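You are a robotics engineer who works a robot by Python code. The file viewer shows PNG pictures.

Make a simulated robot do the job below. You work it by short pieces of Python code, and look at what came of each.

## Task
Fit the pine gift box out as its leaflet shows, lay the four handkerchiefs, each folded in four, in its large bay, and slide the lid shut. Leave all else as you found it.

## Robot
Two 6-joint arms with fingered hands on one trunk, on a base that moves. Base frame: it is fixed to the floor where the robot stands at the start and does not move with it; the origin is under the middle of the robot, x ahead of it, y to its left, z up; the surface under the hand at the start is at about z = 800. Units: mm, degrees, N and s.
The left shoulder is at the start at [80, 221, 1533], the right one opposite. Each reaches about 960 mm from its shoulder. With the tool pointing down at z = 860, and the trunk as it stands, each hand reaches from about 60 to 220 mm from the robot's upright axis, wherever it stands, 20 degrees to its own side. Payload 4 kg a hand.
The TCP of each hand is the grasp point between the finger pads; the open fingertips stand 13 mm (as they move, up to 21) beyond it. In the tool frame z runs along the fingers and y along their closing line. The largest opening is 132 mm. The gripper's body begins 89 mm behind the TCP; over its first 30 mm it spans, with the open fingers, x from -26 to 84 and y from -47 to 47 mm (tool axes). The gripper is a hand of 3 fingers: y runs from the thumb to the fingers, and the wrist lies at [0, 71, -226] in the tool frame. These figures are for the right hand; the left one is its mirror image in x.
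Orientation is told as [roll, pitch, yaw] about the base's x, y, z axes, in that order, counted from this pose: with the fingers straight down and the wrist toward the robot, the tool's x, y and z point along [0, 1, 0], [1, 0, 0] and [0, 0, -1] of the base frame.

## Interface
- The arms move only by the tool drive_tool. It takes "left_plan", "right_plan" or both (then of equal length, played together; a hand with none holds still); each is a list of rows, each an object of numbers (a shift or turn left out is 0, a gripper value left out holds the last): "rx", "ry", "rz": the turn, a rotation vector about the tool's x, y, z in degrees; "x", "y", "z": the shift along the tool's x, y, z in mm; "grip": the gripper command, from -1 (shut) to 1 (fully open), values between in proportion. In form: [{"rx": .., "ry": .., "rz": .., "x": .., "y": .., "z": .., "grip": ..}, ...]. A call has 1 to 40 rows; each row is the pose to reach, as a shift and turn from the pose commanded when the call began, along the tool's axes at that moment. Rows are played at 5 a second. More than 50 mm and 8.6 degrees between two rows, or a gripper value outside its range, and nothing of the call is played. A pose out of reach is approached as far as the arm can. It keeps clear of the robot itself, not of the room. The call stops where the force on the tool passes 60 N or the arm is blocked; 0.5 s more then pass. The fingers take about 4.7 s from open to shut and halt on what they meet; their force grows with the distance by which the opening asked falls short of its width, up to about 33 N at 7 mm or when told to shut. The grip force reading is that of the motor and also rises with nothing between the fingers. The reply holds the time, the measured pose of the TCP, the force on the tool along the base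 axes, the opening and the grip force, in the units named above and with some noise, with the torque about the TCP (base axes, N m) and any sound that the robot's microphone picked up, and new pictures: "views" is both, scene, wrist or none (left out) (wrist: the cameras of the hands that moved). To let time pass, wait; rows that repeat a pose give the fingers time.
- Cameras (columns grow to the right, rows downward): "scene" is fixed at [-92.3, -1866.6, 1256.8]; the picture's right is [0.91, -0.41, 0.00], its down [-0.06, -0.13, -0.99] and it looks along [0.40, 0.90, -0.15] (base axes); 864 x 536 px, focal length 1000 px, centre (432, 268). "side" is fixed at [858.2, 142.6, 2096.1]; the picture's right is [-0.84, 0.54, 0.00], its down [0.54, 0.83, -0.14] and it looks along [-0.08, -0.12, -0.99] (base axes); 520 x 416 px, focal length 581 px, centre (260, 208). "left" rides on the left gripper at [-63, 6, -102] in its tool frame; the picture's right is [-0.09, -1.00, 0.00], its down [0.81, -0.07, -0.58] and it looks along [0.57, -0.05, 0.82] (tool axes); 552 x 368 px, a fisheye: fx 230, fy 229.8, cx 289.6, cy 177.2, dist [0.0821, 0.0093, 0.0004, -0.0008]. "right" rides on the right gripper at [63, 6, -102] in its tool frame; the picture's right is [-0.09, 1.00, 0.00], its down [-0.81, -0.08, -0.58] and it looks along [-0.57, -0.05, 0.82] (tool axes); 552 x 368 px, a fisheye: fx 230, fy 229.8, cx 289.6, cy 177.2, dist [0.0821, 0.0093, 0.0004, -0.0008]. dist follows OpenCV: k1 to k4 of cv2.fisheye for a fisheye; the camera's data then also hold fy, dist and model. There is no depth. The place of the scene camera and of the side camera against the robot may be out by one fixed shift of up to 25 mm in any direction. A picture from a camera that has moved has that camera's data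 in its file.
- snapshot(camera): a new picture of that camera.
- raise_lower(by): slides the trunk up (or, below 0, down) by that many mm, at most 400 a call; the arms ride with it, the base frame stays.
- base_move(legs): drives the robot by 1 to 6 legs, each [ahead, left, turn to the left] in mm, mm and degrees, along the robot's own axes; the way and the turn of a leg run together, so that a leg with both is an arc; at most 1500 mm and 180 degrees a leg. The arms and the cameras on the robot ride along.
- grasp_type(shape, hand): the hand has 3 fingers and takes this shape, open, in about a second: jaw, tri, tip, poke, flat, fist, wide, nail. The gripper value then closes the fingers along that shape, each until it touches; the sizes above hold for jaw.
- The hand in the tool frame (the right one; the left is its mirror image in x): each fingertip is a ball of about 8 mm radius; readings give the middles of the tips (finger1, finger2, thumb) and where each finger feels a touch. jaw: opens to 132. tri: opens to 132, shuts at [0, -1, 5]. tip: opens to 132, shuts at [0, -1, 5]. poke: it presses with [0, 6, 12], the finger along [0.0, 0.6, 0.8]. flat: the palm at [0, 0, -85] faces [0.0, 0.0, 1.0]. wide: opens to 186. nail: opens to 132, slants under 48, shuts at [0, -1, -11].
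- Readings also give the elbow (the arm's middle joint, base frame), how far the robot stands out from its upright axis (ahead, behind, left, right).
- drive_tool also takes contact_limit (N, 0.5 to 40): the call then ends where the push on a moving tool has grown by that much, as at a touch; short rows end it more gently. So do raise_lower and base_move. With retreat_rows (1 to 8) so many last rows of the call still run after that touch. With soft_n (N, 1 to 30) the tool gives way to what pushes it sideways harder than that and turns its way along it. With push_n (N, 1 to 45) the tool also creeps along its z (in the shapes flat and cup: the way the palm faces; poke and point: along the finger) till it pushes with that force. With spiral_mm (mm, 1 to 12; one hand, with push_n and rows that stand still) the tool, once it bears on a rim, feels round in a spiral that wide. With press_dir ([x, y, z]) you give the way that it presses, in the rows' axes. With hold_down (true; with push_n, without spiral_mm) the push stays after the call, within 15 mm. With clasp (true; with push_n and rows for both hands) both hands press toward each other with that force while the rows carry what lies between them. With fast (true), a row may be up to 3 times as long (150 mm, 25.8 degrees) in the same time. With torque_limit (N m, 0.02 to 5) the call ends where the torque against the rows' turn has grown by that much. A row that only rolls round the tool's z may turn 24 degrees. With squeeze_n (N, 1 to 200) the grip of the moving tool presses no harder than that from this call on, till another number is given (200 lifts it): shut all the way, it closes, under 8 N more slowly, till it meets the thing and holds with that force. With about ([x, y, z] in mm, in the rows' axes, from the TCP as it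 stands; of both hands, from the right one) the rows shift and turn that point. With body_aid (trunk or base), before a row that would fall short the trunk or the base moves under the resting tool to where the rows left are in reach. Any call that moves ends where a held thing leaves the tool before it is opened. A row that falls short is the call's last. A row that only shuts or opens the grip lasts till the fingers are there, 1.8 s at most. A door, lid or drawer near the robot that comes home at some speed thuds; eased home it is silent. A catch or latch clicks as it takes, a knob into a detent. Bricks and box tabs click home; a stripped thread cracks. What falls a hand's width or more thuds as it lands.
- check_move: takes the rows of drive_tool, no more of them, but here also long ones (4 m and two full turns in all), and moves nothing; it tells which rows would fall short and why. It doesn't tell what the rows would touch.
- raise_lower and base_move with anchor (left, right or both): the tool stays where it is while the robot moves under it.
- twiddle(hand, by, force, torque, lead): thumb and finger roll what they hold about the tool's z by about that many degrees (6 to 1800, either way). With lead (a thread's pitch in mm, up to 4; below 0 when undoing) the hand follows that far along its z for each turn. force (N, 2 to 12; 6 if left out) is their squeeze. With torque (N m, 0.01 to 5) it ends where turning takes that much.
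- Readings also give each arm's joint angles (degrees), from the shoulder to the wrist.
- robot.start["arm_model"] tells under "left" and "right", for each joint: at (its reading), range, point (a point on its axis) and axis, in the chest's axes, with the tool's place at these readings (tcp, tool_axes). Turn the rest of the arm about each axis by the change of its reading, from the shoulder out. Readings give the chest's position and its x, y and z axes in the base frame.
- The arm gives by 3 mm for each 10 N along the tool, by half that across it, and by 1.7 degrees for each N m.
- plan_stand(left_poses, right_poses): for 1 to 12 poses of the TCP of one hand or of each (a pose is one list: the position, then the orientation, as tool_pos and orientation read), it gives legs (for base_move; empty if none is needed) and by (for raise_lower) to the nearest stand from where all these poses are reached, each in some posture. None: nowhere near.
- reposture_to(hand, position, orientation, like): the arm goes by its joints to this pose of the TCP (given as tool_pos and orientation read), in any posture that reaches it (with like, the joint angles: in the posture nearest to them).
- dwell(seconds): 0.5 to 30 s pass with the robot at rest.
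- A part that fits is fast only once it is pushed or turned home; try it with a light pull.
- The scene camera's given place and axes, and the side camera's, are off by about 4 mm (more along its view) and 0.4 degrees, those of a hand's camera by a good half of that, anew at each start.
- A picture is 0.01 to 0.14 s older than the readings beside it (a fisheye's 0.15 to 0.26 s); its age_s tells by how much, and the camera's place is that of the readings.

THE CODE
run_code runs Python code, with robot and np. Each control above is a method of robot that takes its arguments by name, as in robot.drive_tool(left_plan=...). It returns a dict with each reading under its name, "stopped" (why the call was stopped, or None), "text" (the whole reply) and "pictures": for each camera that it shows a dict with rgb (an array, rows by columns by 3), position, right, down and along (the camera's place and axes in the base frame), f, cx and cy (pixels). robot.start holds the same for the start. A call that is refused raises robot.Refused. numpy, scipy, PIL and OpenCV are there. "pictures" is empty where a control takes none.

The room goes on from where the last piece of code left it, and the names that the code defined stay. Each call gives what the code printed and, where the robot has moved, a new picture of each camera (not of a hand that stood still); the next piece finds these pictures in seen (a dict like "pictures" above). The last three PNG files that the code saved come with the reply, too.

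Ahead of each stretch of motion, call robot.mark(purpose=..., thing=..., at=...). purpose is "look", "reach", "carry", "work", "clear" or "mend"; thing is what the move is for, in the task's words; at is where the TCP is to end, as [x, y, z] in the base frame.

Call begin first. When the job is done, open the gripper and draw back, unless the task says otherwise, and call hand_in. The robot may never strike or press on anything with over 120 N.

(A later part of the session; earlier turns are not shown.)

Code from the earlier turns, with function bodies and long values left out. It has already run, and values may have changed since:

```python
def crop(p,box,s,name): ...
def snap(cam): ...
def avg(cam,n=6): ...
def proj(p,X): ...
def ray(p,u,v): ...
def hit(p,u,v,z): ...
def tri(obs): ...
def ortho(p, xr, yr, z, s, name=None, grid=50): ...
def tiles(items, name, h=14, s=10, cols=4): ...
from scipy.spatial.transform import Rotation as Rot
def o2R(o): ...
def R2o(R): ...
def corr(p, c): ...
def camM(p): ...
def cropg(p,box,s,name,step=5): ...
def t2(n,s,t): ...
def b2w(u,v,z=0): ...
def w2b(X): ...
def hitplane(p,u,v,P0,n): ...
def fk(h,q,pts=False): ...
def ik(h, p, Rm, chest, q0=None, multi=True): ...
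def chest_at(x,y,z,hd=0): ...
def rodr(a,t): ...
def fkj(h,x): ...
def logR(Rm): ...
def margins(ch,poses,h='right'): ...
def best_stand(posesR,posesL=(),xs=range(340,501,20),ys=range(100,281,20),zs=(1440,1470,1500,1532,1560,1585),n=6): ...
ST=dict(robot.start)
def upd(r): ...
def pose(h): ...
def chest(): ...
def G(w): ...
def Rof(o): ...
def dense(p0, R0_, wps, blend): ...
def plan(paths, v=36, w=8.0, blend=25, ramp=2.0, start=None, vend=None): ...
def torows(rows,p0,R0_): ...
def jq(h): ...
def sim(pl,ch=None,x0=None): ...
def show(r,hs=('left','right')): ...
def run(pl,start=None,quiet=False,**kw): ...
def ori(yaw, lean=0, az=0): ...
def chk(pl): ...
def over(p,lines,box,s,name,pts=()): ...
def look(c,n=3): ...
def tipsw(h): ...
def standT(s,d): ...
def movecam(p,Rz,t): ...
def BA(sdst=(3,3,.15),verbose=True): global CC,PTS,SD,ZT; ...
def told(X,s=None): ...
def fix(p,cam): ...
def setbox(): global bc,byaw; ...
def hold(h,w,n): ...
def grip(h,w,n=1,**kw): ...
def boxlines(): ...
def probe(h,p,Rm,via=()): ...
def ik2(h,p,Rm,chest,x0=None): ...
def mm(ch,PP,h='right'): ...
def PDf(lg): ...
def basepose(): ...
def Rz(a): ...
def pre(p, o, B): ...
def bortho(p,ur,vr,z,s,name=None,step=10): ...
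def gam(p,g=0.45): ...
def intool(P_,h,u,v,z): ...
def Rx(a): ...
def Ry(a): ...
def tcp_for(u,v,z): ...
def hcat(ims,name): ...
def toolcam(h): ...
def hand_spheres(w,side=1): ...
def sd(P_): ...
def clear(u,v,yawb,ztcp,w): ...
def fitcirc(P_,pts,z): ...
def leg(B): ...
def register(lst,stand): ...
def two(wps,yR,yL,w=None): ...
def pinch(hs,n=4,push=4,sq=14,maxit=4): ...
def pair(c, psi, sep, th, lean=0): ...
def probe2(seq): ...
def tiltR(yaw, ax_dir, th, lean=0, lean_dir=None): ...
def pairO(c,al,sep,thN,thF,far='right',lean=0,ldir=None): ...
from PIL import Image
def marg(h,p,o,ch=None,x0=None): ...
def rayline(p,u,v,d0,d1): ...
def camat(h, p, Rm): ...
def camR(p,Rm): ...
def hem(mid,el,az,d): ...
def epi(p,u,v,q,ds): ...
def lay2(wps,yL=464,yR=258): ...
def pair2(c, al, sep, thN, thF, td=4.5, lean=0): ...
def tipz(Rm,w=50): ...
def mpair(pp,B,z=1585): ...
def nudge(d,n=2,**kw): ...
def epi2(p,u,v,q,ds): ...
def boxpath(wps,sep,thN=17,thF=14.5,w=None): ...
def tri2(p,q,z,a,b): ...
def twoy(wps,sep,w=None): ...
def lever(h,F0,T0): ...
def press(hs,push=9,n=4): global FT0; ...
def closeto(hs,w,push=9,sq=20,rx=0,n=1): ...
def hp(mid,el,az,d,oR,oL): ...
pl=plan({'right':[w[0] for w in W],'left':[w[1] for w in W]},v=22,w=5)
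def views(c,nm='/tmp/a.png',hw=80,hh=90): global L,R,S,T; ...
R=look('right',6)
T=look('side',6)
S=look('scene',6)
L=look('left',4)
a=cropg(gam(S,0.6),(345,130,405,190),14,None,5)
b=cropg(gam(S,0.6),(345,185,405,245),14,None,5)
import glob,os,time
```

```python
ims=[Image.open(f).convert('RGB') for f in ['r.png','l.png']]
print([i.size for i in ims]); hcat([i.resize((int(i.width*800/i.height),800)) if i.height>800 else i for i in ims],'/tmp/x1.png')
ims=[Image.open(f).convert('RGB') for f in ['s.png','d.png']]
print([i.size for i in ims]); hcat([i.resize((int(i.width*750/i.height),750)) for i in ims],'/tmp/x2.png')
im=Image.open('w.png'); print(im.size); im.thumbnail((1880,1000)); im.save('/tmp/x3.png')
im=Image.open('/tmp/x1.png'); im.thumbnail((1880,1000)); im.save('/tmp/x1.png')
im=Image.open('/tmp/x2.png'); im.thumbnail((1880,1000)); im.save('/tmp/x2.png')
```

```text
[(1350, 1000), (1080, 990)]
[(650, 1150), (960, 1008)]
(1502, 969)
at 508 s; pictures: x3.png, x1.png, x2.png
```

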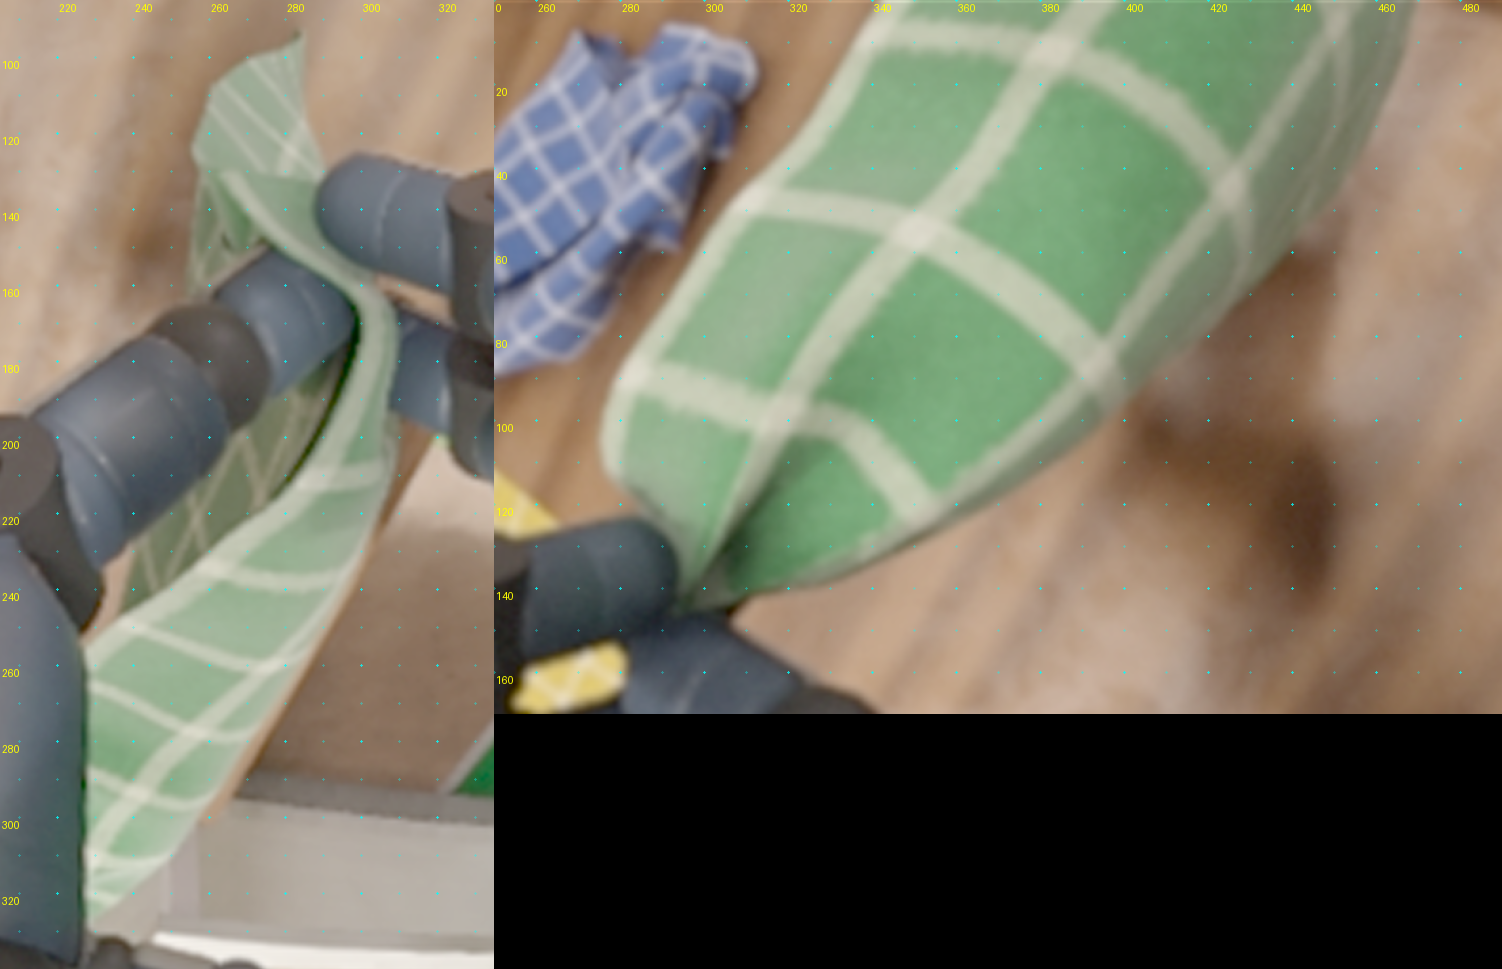

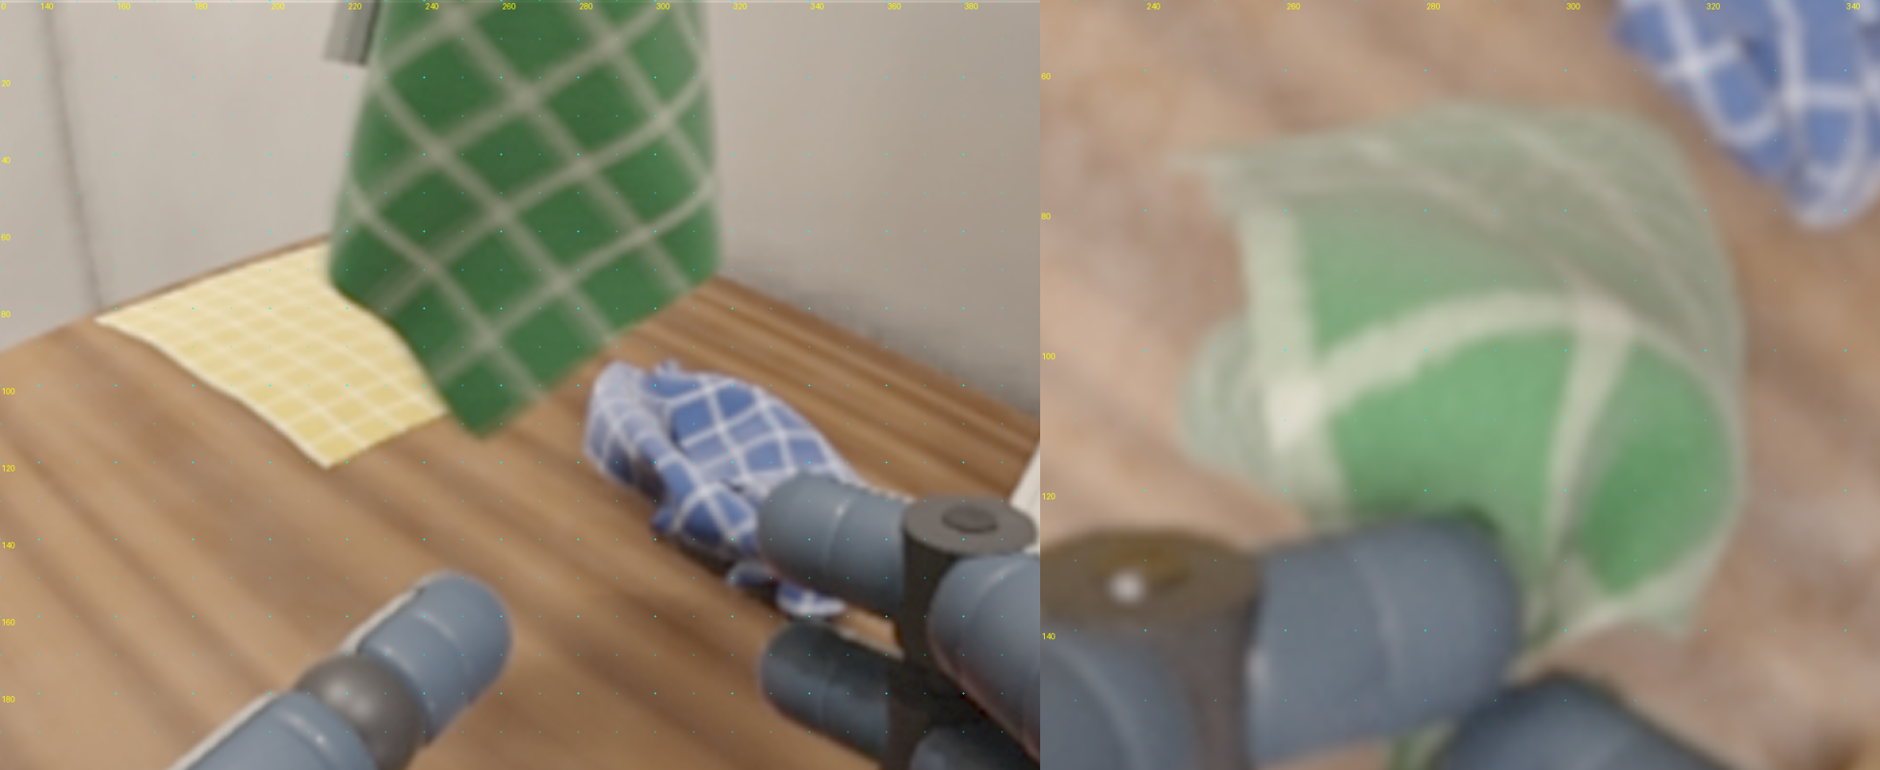

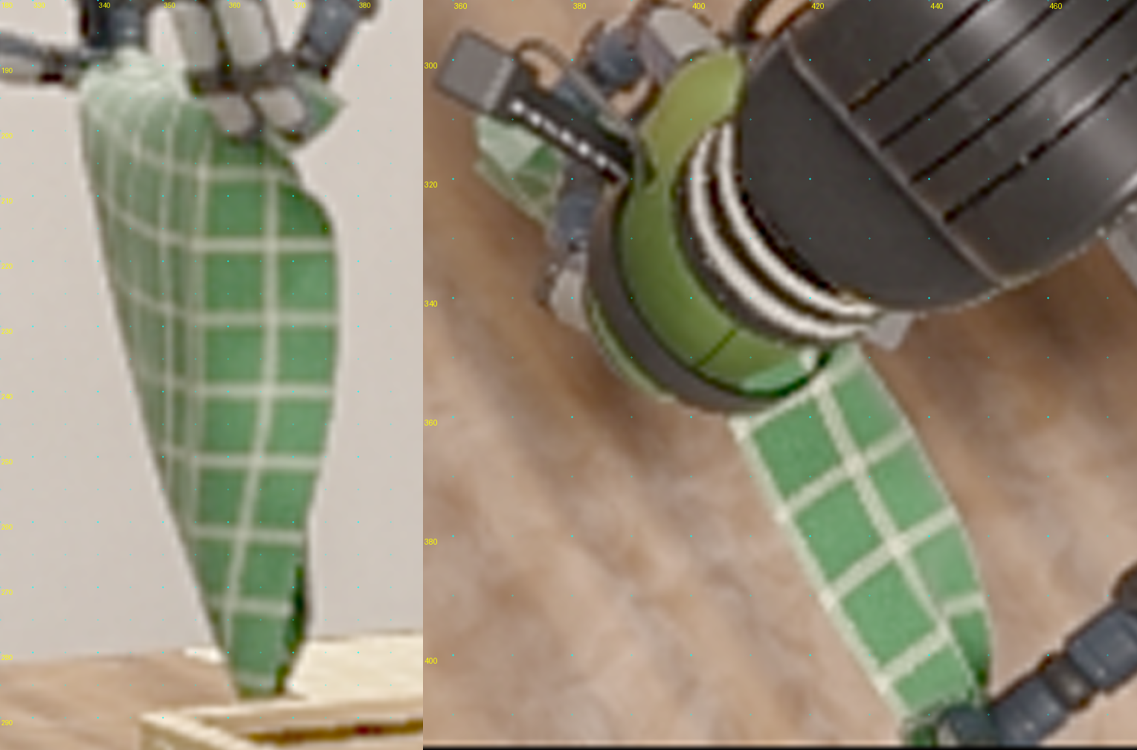

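```python
print('FR',tri([(S,379.7,242.5),(T,372,365),(R,266,101)]))
print('FR left?',tri([(S,379.7,242.5),(T,372,365),(L,345,124)]))
print('NL',tri([(S,385,229),(T,370.5,384),(L,282,93),(R,245,107)]))
print('keel',tri([(S,338,195),(T,443,372)]))
print(pose('right')[0],jq('right'),jq('left'))
print([ (j['range']) for j in robot.start['arm_model']['right']['joints']] if 'joints' in robot.start['arm_model']['right'] else robot.start['arm_model']['right'])
a=cropg(gam(L,0.5),(255,40,552,140),6,'/tmp/a.png',10)
```

```text
FR (array([738.97, 367.25, 965.16]), [array([-0.4, -0.1]), array([-0.2, -0.6]), array([-0.9, -0. ])])
FR left? (array([737.23, 373.73, 958.25]), [array([-2. ,  2.5]), array([1.8, 1.4]), array([ -3.1, -10.1])])
NL (array([766.56, 394.07, 991.2 ]), [array([0.9, 0.9]), array([-0. ,  3.1]), array([19.3, -4.6]), array([-6.5,  1.9])])
keel (array([ 655.12,  421.24, 1078.34]), [array([-0., -0.]), array([-0.1,  0. ])])
[ 738.3  389.2 1187.1] [ -22.7    6.2  126.3   -1.5 -104.1  157.7] [-10.6  -6.2  89.8  62.  -89.7   8.1]
{'at': [9.8, 40.23, 0.0, 36.38, -6.85, -115.92, -10.52], 'range': [[-107.0, 107.0], [-66.0, 124.0], [0.0, 0.0], [2.0, 147.0], [-164.0, 164.0], [-115.0, 115.0], [-172.0, 172.0]], 'point': [[74.0, -220.7, 104.0], [74.4, -220.7, 0.4], [146.3, -233.1, -85.2], [342.5, -266.9, -260.4], [439.0, -283.5, -322.3], [662.1, -322.1, -375.3], [617.5, -321.9, -429.2]], 'axis': [[0.0037, -0.0001, -1.0], [-0.1702, -0.9854, -0.0006], [0.0, 0.0, 0.0], [-0.1702, -0.9854, -0.0006], [0.9595, -0.1656, -0.228], [-0.1422, -0.9831, 0.1156], [-0.6383, 0.0019, -0.7698]], 'slides': [False, False, False, False, False, False, False], 'tcp': [592.8, -321.7, -601.3], 'tool_axes': [[0.0017, 1.0, 0.001], [1.0, -0.0017, 0.0059], [0.0059, 0.001, -1.0]]}
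at 508 s; pictures: a.png
```

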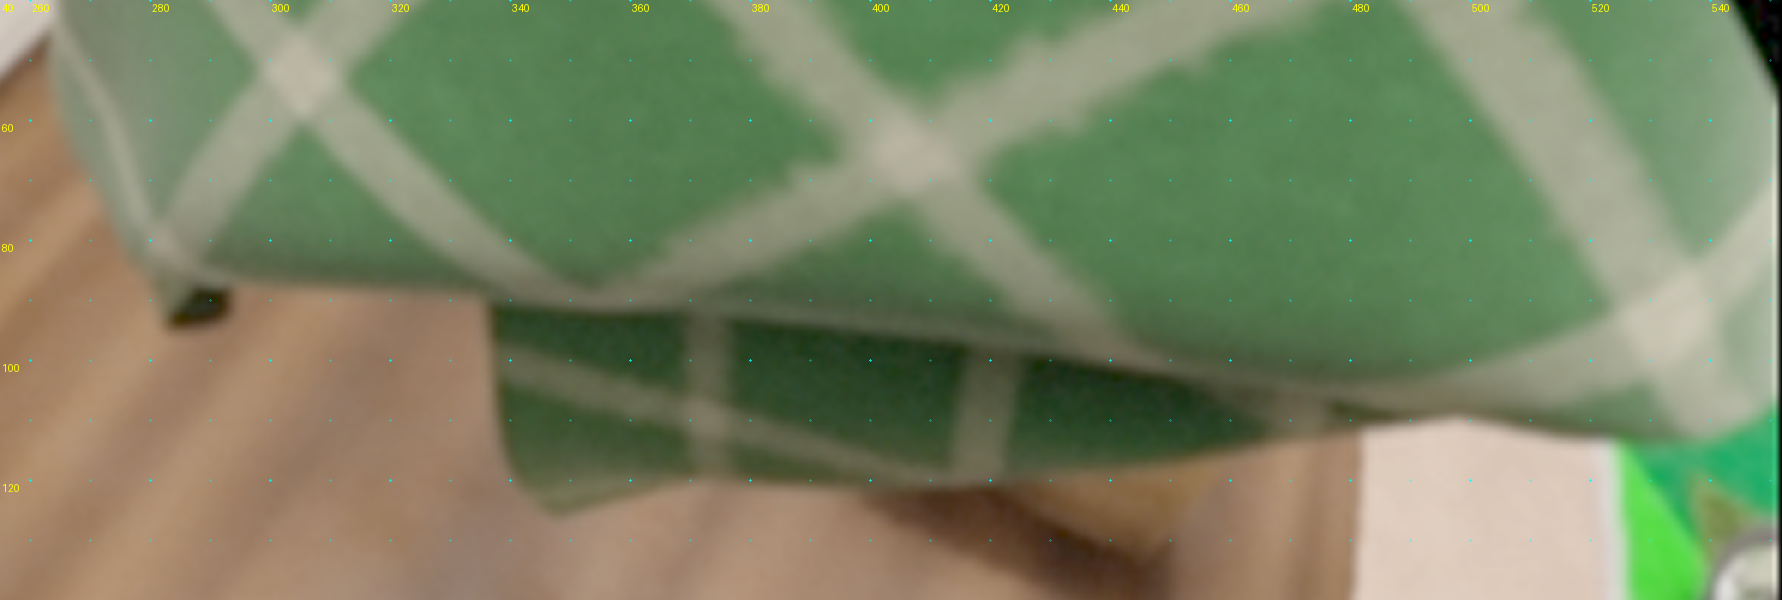

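```python
for z in (980,900):
  for A in (-20,10,30,50,70):
    row=[]
    for ln in (10,25,40):
        p=[770,400,z]
        row.append((ln,marg('left',p,ori(A+90,ln,A+180)),marg('left',p,ori(A-90,ln,A+180))))
    print(z,A,row)
print('right')
for z in (1187,1110):
  for yw in (-120,-100,-80,-60,-40,-20,0):
    print(z,yw,[(ln,marg('right',[720,380,z],ori(yw,ln,yw+90))) for ln in (10,25,40,55)])
```

```text
980 -20 [(10, 25, 10), (25, 21, -99), (40, -99, -99)]
980 10 [(10, 41, 2), (25, 35, -99), (40, -99, -99)]
980 30 [(10, 23, -2), (25, 26, -99), (40, 31, -99)]
980 50 [(10, -2, -4), (25, 6, 2), (40, 14, -99)]
980 70 [(10, -31, -4), (25, -22, -3), (40, -8, 0)]
900 -20 [(10, 28, -99), (25, -99, -99), (40, -99, -99)]
900 10 [(10, 48, -99), (25, -99, -99), (40, -99, -99)]
900 30 [(10, 33, -99), (25, 40, -99), (40, -99, -99)]
900 50 [(10, 4, -99), (25, 18, -99), (40, 32, -99)]
900 70 [(10, -33, -99), (25, -14, -99), (40, 10, -99)]
right
1187 -120 [(10, 9), (25, 5), (40, 5), (55, 7)]
1187 -100 [(10, 8), (25, 6), (40, 3), (55, 1)]
1187 -80 [(10, -3), (25, 8), (40, 5), (55, 2)]
1187 -60 [(10, -15), (25, -5), (40, 5), (55, 6)]
1187 -40 [(10, -27), (25, -19), (40, -12), (55, -6)]
1187 -20 [(10, -38), (25, -32), (40, -27), (55, -22)]
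1187 0 [(10, -48), (25, -44), (40, -40), (55, -36)]
1110 -120 [(10, 18), (25, 14), (40, 9), (55, 5)]
1110 -100 [(10, 19), (25, 14), (40, 5), (55, -1)]
1110 -80 [(10, 6), (25, 17), (40, 8), (55, 1)]
1110 -60 [(10, -7), (25, 3), (40, 12), (55, 4)]
1110 -40 [(10, -19), (25, -12), (40, -6), (55, -1)]
1110 -20 [(10, -30), (25, -25), (40, -21), (55, -18)]
1110 0 [(10, -38), (25, -35), (40, -33), (55, -31)]
at 508 s; pictures: none, as the robot has not moved
```

```python
pl=plan({'right':[((736,386,1180),ori(-132,20,280),None),((733,383,1165),ori(-120,25,315),None),((730,380,1150),ori(-110,32,-20),None)],
         'left':[((775,500,1015),ori(40,42,-58),34),((835,470,1020),ori(65,12,-70),34),((850,395,1020),ori(88,18,180),34)]},v=26,w=7)
if chk(pl):
    r=run(pl); r=upd(robot.dwell(seconds=1.0))
    views([750,390,1030],hh=100)
```

```text
right 17 rows; margins [9, 10, 11, 13, 14, 16, 15, 14, 13, 12, 12, 11, 10, 10, 10, 10, 10] end [-19. -18. 135.  15. -70. 118.] max dj 4
left 17 rows; margins [23, 21, 19, 17, 16, 17, 18, 19, 19, 20, 21, 22, 24, 27, 29, 32, 31] end [-24.  44.  35.  45. -80. 110.] max dj 9
every row is in reach
t 515.5 stopped: None
  right [730.0, 379.9, 1149.7] [31.9, -0.2, -110.3] F [-2.3, -2.0, -0.4] T [0.2, -0.33, 0.16] w 0.0 gf 18.2
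  left [850.5, 395.1, 1021.2] [17.9, 0.9, 88.0] F [-0.9, 1.3, 0.6] T [-0.19, -0.15, 0.08] w 35.2 gf 0.0
   | left joints allow a turn about the tool's z of: [10.0, -50.0]
   | right joints allow a turn about the tool's z of: [40.0, -60.0]
at 521 s; pictures: scene, right, left, side, a.png, b.png
```

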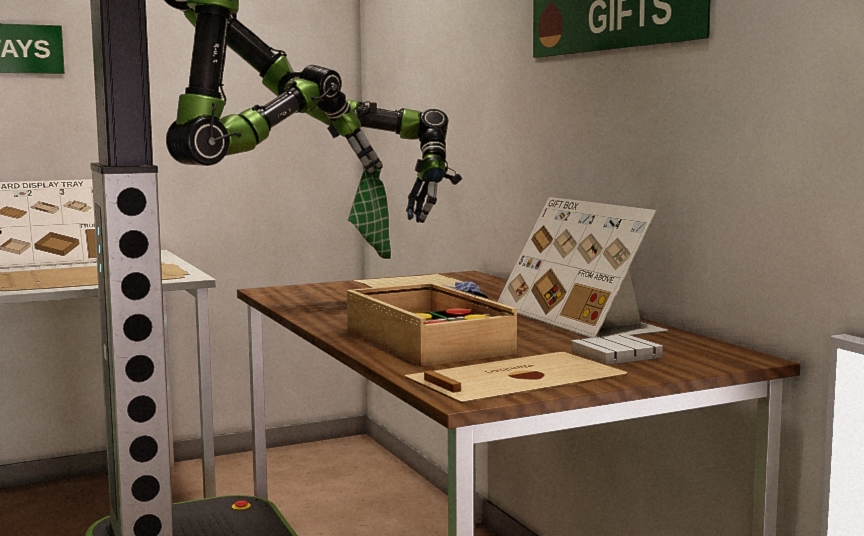

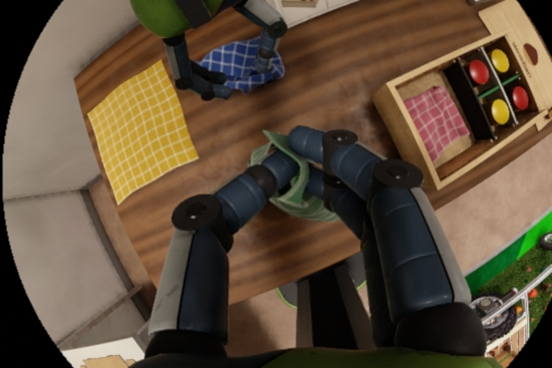

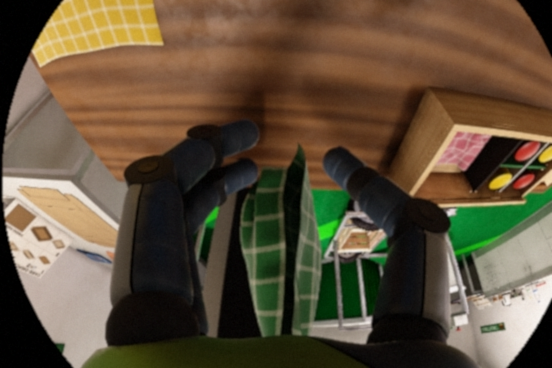

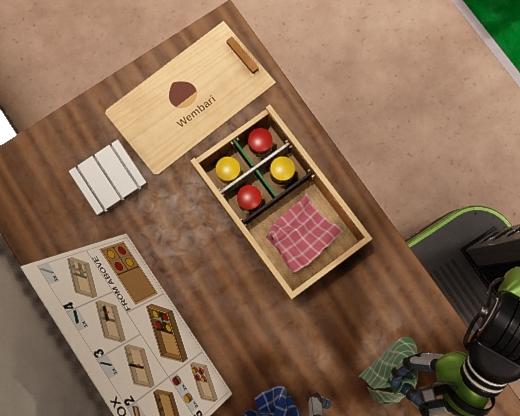

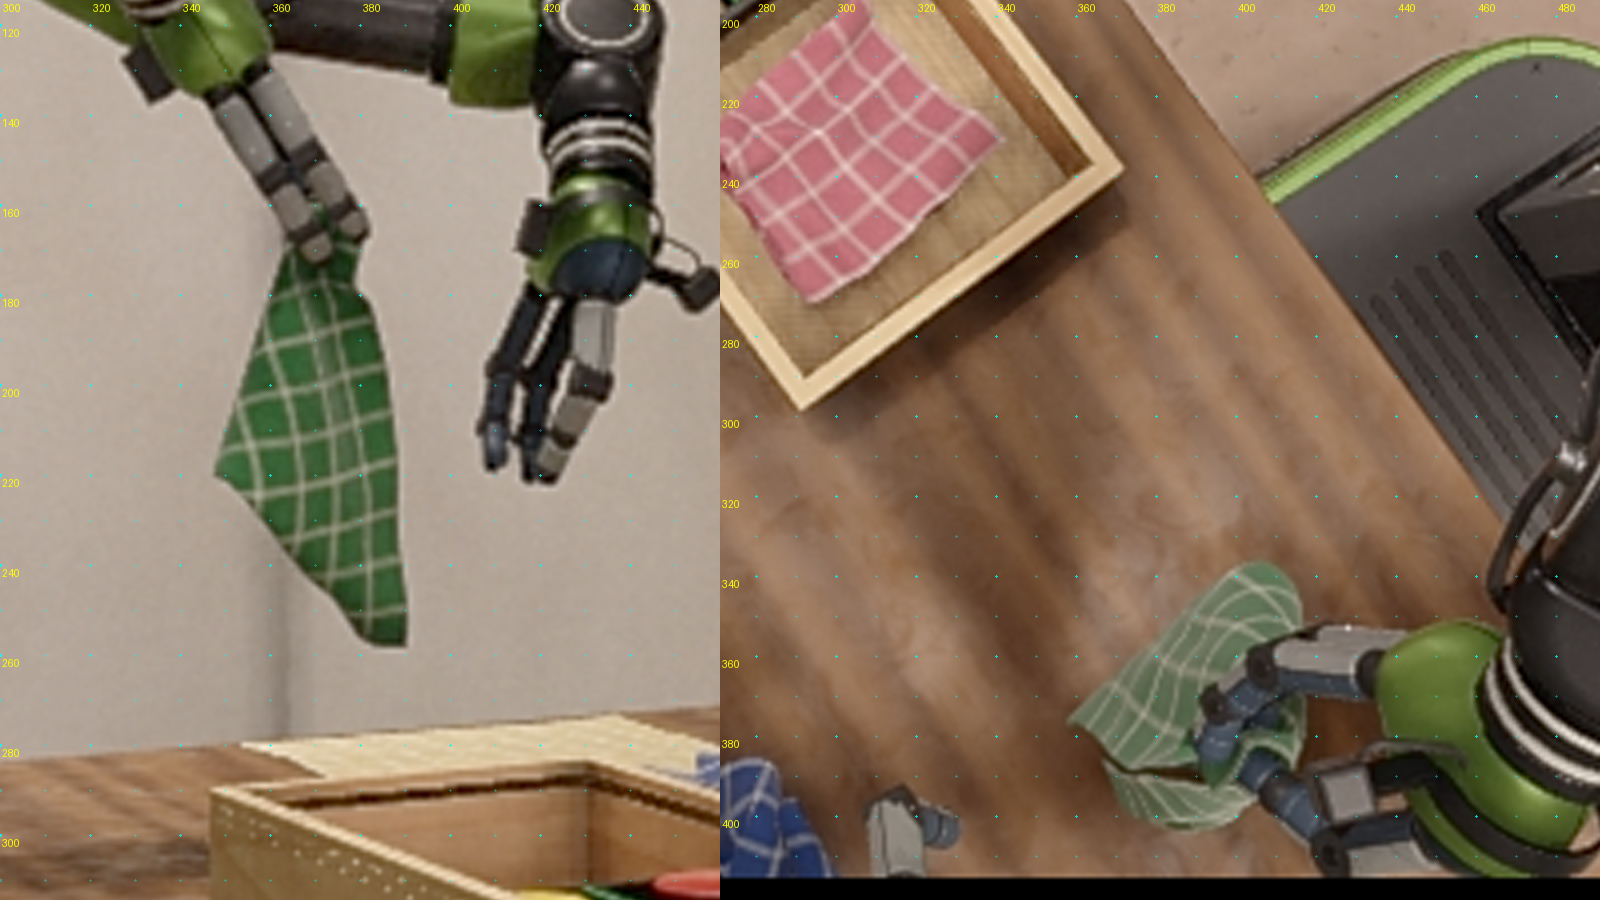

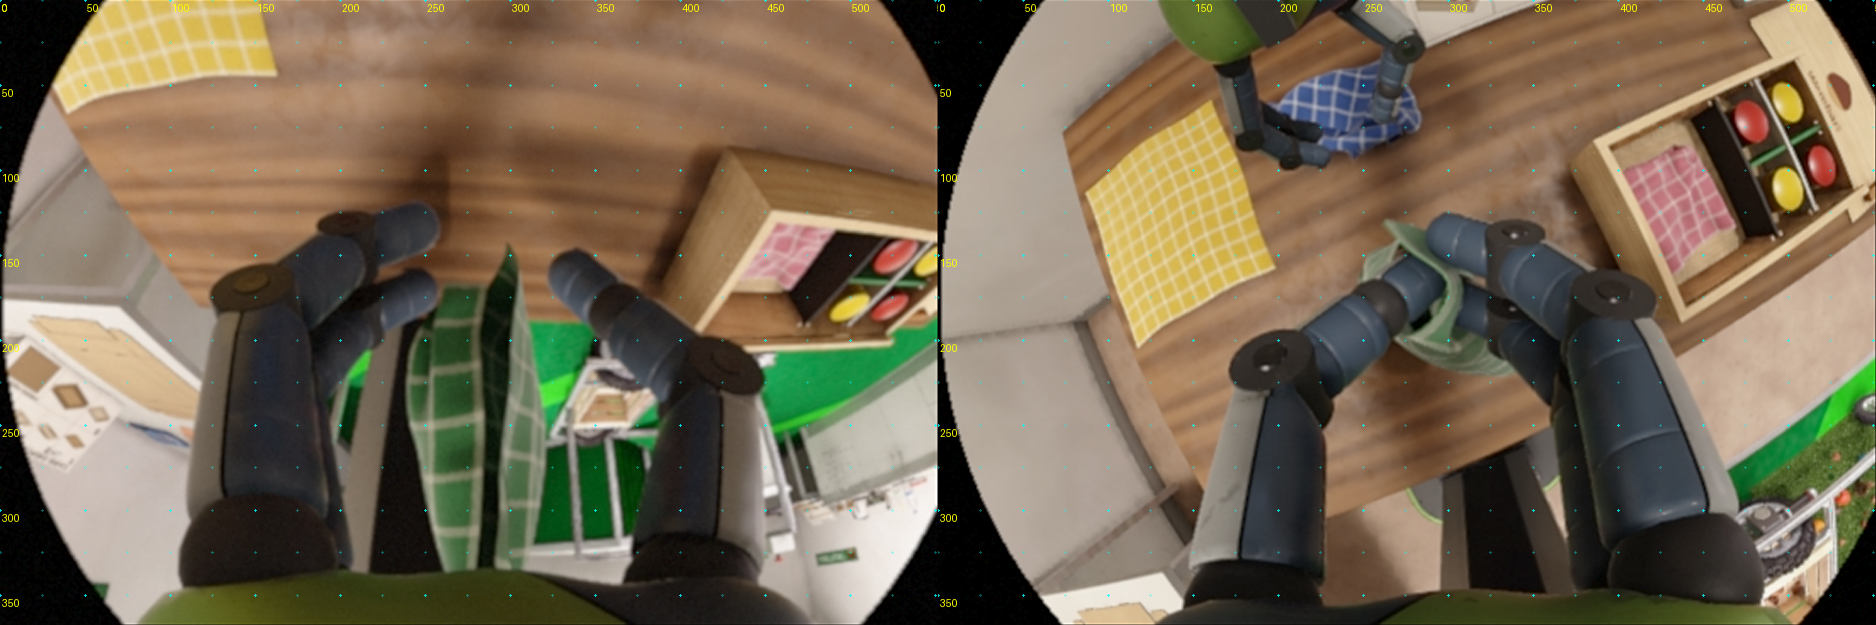

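```python
L=look('left',6)
a=cropg(gam(L,0.5),(225,130,335,245),8,None,10); b=cropg(gam(L,0.5),(225,230,335,345),8,None,10)
hcat([a,b],'/tmp/a.png')
print('FR',tri([(S,390,256),(T,358,374),(L,299,143)]))
print('FR hem up',tri([(S,388.5,225),(T,364,385)]))
for i,(u,v) in enumerate([(281,170),(262,168)]): print(tri([(T,364,386),(L,u,v)]),tri([(T,372,398),(L,u,v)]))
```

```text
FR (array([769.99, 378.67, 926.82]), [array([-0.2,  0.8]), array([0.4, 2. ]), array([3.1, 1.8])])
FR hem up (array([ 772.48,  383.01, 1003.55]), [array([1.2, 0.2]), array([ 1.6, -0.3])])
(array([773.05, 395.9 , 963.41]), [array([1.4, 1.5]), array([ 3.9, -0.9])]) (array([775.79, 407.79, 970.45]), [array([-3.5, -3.5]), array([-9.2,  2.5])])
(array([772.51, 405.58, 959.58]), [array([4.2, 5.5]), array([12.8, -2.2])]) (array([773.63, 417.78, 964.01]), [array([-0.1, -0.2]), array([-0.4,  0.1])])
at 526 s; pictures: a.png
```

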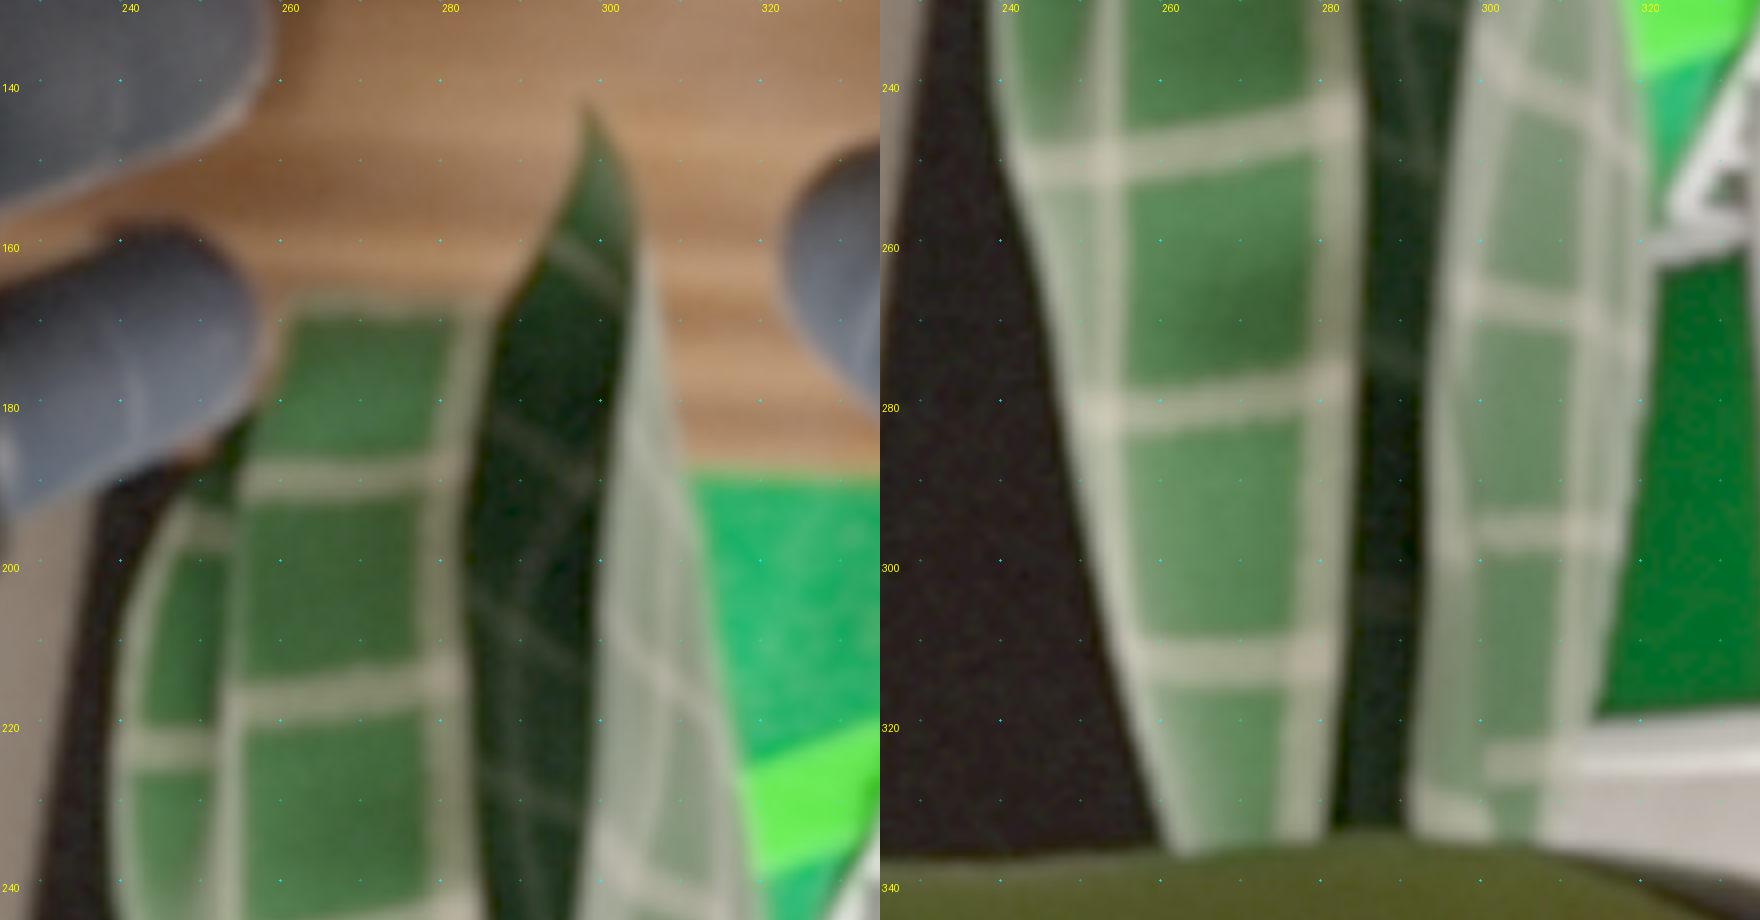

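```python
print('keel',tri([(S,348,218),(T,404,335)]))
print('inner bottom',tri([(S,380.5,255.5),(L,298,148)]))
for ln in (25,30,35,40,45):
    print(ln,[marg('left',p,ori(96,ln,186)) for p in ([758,378,940],[790,381,950],[810,385,965])])
```

```text
keel (array([ 660.43,  346.53, 1027.89]), [array([2.8, 0.6]), array([ 3.7, -0.8])])
inner bottom (array([753.97, 384.62, 925.57]), [array([2.3, 1.9]), array([-2.6,  6. ])])
25 [34, 20, 8]
30 [16, -99, -99]
35 [-99, -99, -99]
40 [-99, -99, -99]
45 [-99, -99, -99]
at 526 s; pictures: none, as the robot has not moved
```

```python
def tilted(A,ln,tl):
    e=np.array([np.cos(np.radians(A)),np.sin(np.radians(A)),0])
    return Rot.from_rotvec(-e*np.radians(tl)).as_matrix()@ori(A+90,ln,A+180)
tipc=np.array([758.5,374,940.])
for ln in (25,32,40):
  for tl in (15,25,35):
    o=tilted(11,ln,tl); p=tipc-o[:,2]*4.5
    print(ln,tl,np.round(o[:,2],2),marg('left',p,o),marg('left',p+[40,8,-3],o),[np.round(p+o@np.array(q)).tolist() for q in ([12,22,5],[12,42,-12],[12,62,-45])])
over_=[np.ravel(proj(T,np.array(q,float))).round() for q in ([745,415,955],[755,445,970])]; print(over_)
```

```text
25 15 [-0.37 -0.31 -0.88] 43 22 [[743.0, 394.0, 939.0], [746.0, 418.0, 948.0], [754.0, 447.0, 972.0]]
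25 25 [-0.34 -0.46 -0.82] 40 15 [[743.0, 393.0, 935.0], [746.0, 419.0, 940.0], [754.0, 452.0, 959.0]]
25 35 [-0.32 -0.59 -0.74] 33 -99 [[744.0, 392.0, 931.0], [746.0, 418.0, 932.0], [753.0, 454.0, 945.0]]
32 15 [-0.48 -0.32 -0.82] 25 -99 [[744.0, 394.0, 940.0], [748.0, 419.0, 949.0], [760.0, 448.0, 971.0]]
32 25 [-0.45 -0.45 -0.77] 18 -99 [[744.0, 394.0, 936.0], [748.0, 420.0, 941.0], [760.0, 452.0, 958.0]]
32 35 [-0.43 -0.58 -0.69] -99 -99 [[744.0, 393.0, 932.0], [748.0, 419.0, 933.0], [759.0, 454.0, 944.0]]
40 15 [-0.59 -0.32 -0.74] -99 -99 [[745.0, 395.0, 941.0], [751.0, 419.0, 949.0], [767.0, 449.0, 968.0]]
40 25 [-0.57 -0.44 -0.69] -99 -99 [[745.0, 395.0, 937.0], [751.0, 420.0, 941.0], [766.0, 452.0, 955.0]]
40 35 [-0.55 -0.55 -0.63] -99 -99 [[745.0, 394.0, 933.0], [751.0, 420.0, 933.0], [766.0, 454.0, 942.0]]
[array([382., 387.]), array([389., 405.])]
at 526 s; pictures: none, as the robot has not moved
```

```python
o=tilted(11,27,22); p=tipc-o[:,2]*4.5
pl=plan({'left':[((822,388,962),tilted(6,20,14),30),(p+[36,7,-2],tilted(10,23,21),30),(p,o,30)]},v=[22,16,12],w=6)
if chk(pl):
    r=run(pl); r=upd(robot.dwell(seconds=0.5))
    L=look('left'); S=look('scene'); T=look('side')
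    a=cropg(gam(L,0.6),(190,100,400,300),4.5,None,10)
    b=cropg(gam(S,0.6),(355,205,430,280),12,None,5)
    hcat([a,b],'/tmp/a.png')
    print(np.round(tipsw('left')) if True else '', np.ravel(proj(L,p+o[:,2]*4.5)),np.ravel(proj(S,p+o[:,2]*4.5)))
```

```text
left 11 rows; margins [32, 33, 32, 31, 30, 30, 31, 33, 35, 37, 37] end [-21.  27.  41.  72. -73. 100.] max dj 5
every row is in reach
t 531.3 stopped: None
  left [759.8, 375.8, 943.7] [26.9, 22.2, 101.0] F [-0.5, 1.3, -1.8] T [-0.35, 0.09, 0.15] w 29.8 gf 0.1
   | left joints allow a turn about the tool's z of: [20.0, -50.0]
[[765. 395. 926.]
 [743. 394. 937.]
 [763. 353. 950.]] [289.91 157.  ] [386.04 251.95]
at 535 s; pictures: scene, left, side, a.png
```

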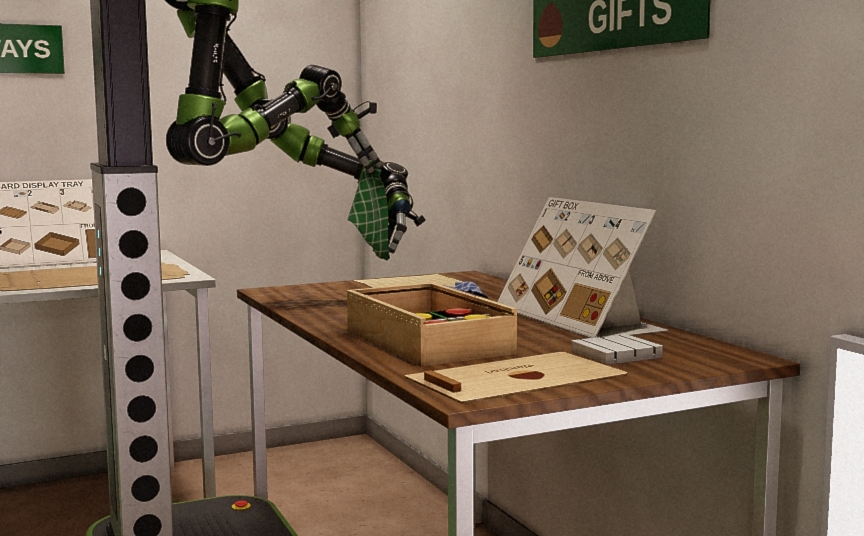

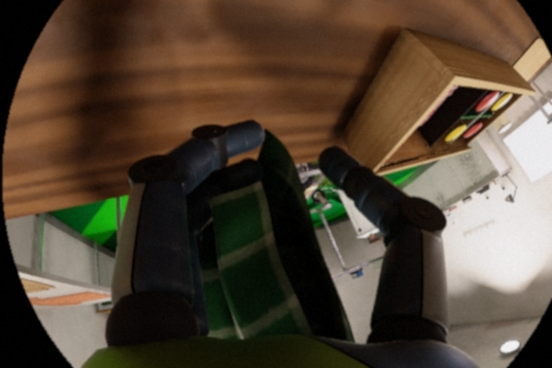

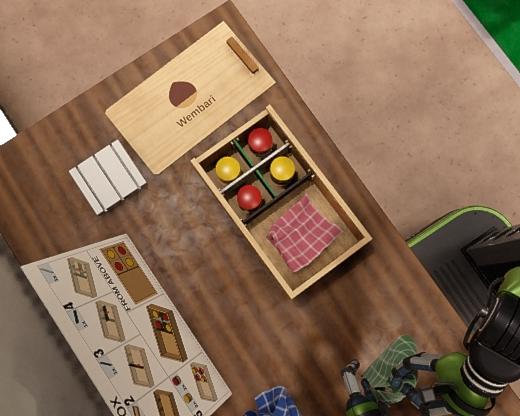

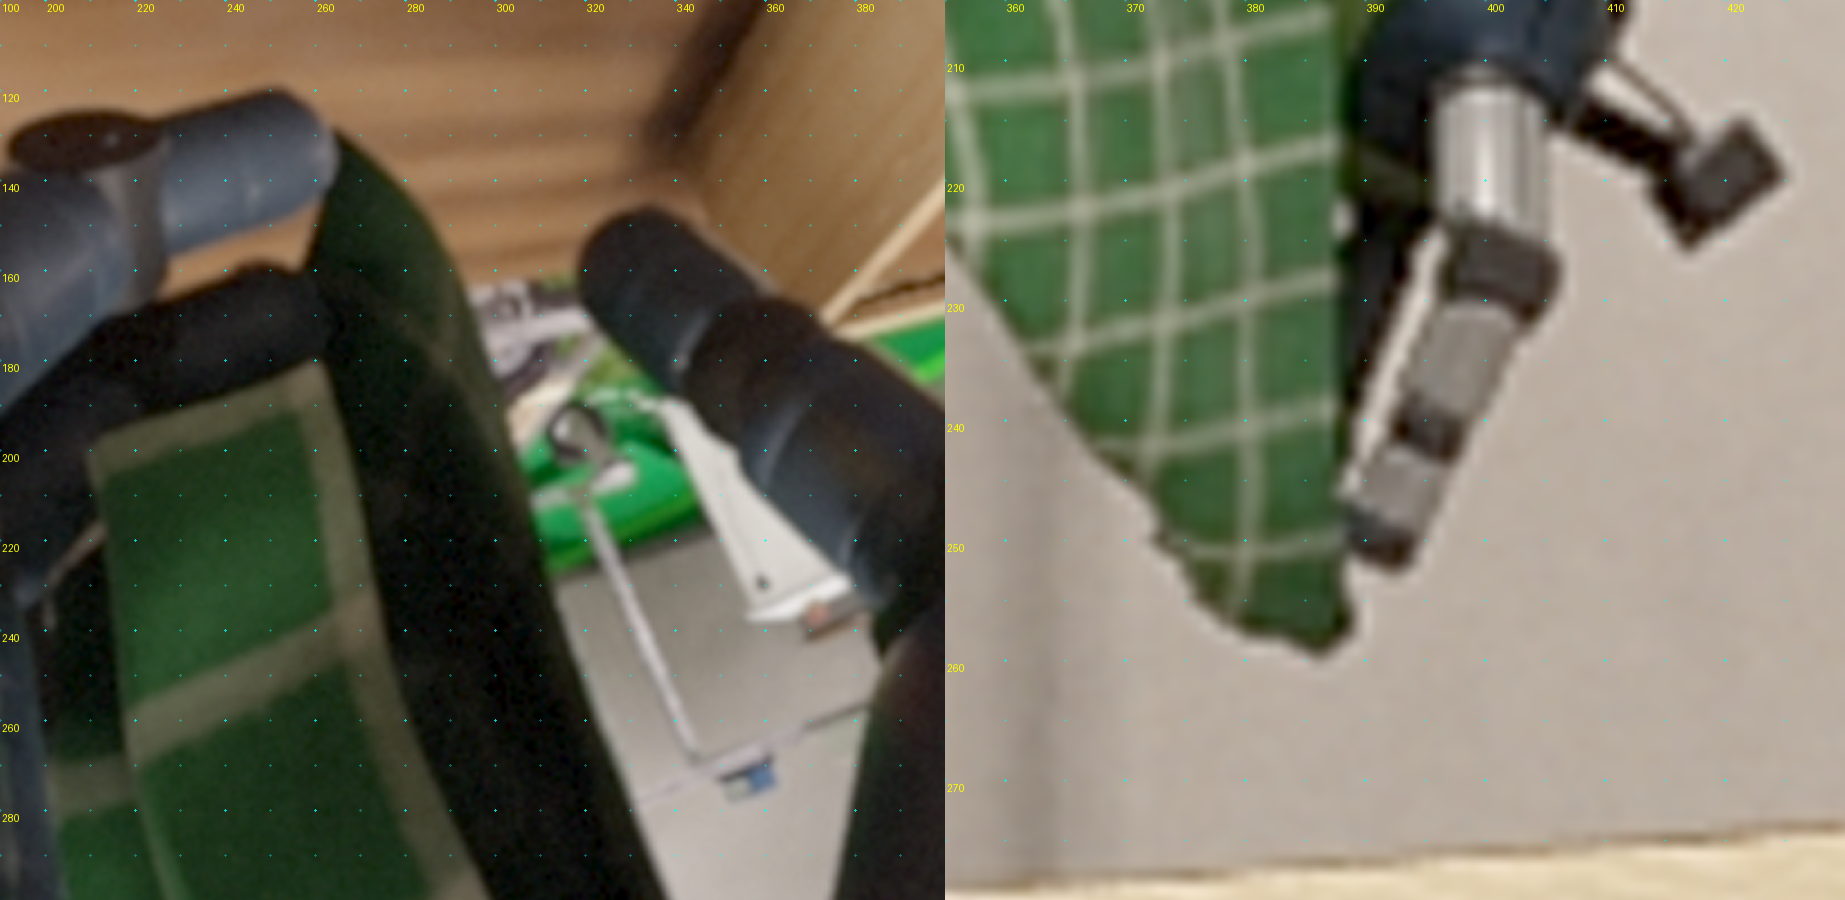

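```python
p0,R0=pose('left')
for nm,obs in dict(tip=[(S,387.5,256.5),(L,264,127)],hem=[(S,387.7,249),(L,293,165)],hem2=[(S,387.3,238),(L,311,220)]).items():
    q,e=tri(obs); print(nm,q,e,'tool',np.round(R0.T@(q-p0),1))
print([np.round(np.ravel(proj(S,t)),1) for t in tipsw('left')])
b=cropg(gam(T,0.6),(335,335,425,416),10,'/tmp/a.png',5)
print([np.round(np.ravel(proj(T,t)),1) for t in tipsw('left')])
```

```text
tip [767.69 386.53 926.29] [array([0.3, 0.2]), array([-0.4,  1.5])] tool [-14.5  14.6   6.9]
hem [763.23 376.15 947.18] [array([-0.2, -0.2]), array([ 0.3, -1.4])] tool [-1.7 -1.9 -4.3]
hem2 [762.72 377.65 975.2 ] [array([-0.4, -0.8]), array([ 0.1, -4.5])] tool [ 10.5 -11.1 -27.9]
[array([385.3, 256.6]), array([377.3, 252.7]), array([390.9, 248.9])]
[array([365.3, 381.9]), array([375. , 375.8]), array([355.7, 363.8])]
at 535 s; pictures: a.png
```

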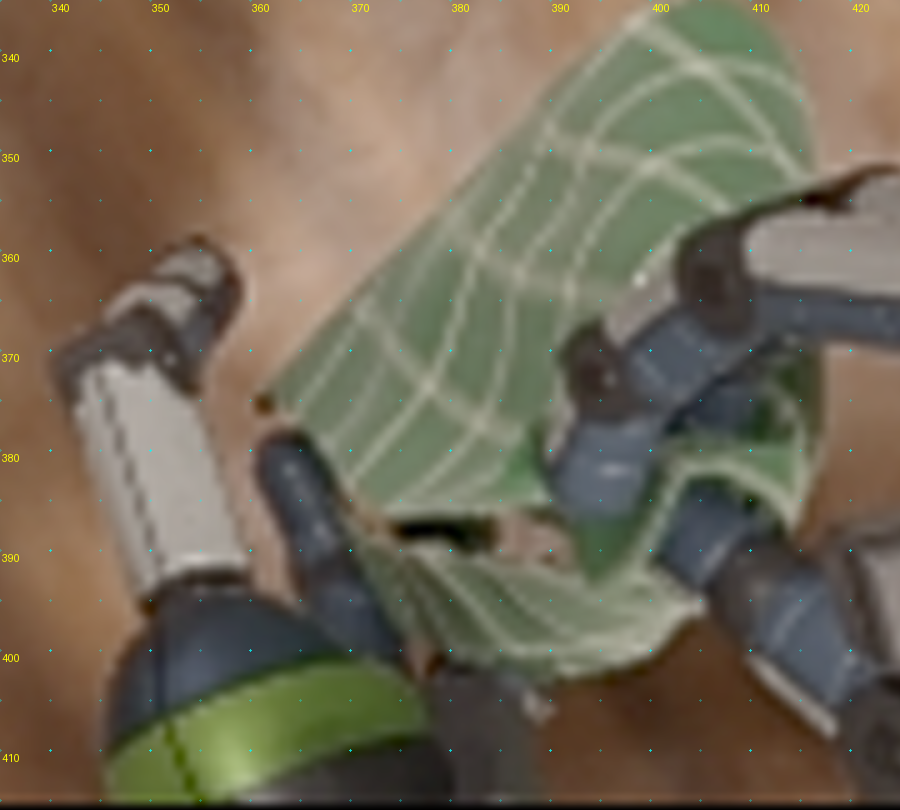

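```python
r=nudge({'left':(-7.5,1.5,1)},2)
r=upd(robot.drive_tool(left_plan=[{'grip':-1}]*2,squeeze_n=18)); show(r,['left'])
print(ST['left_fingertips'])
L=look('left'); S=look('scene')
a=cropg(gam(L,0.6),(190,100,400,300),4.5,None,10)
b=cropg(gam(S,0.6),(355,205,430,280),12,None,5)
hcat([a,b],'/tmp/a.png')
```

```text
t 538.1 stopped: None
  left [752.0, 377.7, 944.8] [26.9, 22.2, 101.0] F [-0.3, 1.2, -1.4] T [-0.31, 0.09, 0.13] w 29.8 gf 0.0
   | left joints allow a turn about the tool's z of: [30.0, -50.0]
t 540.5 stopped: None
  left [752.1, 377.6, 944.9] [27.0, 22.2, 101.0] F [-0.3, 1.3, -1.5] T [-0.35, 0.11, 0.13] w 0.0 gf 18.0
   | left_mean force: [-0.26, 1.21, -1.53]
   | right_mean force: [-2.4, -2.02, -0.5]
   | left joints allow a turn about the tool's z of: [30.0, -50.0]
[[-11.7, 4.9, 5.8], [12.2, 5.4, 5.8], [-0.3, -4.5, 4.7]]
at 541 s; pictures: scene, left, side, a.png
```

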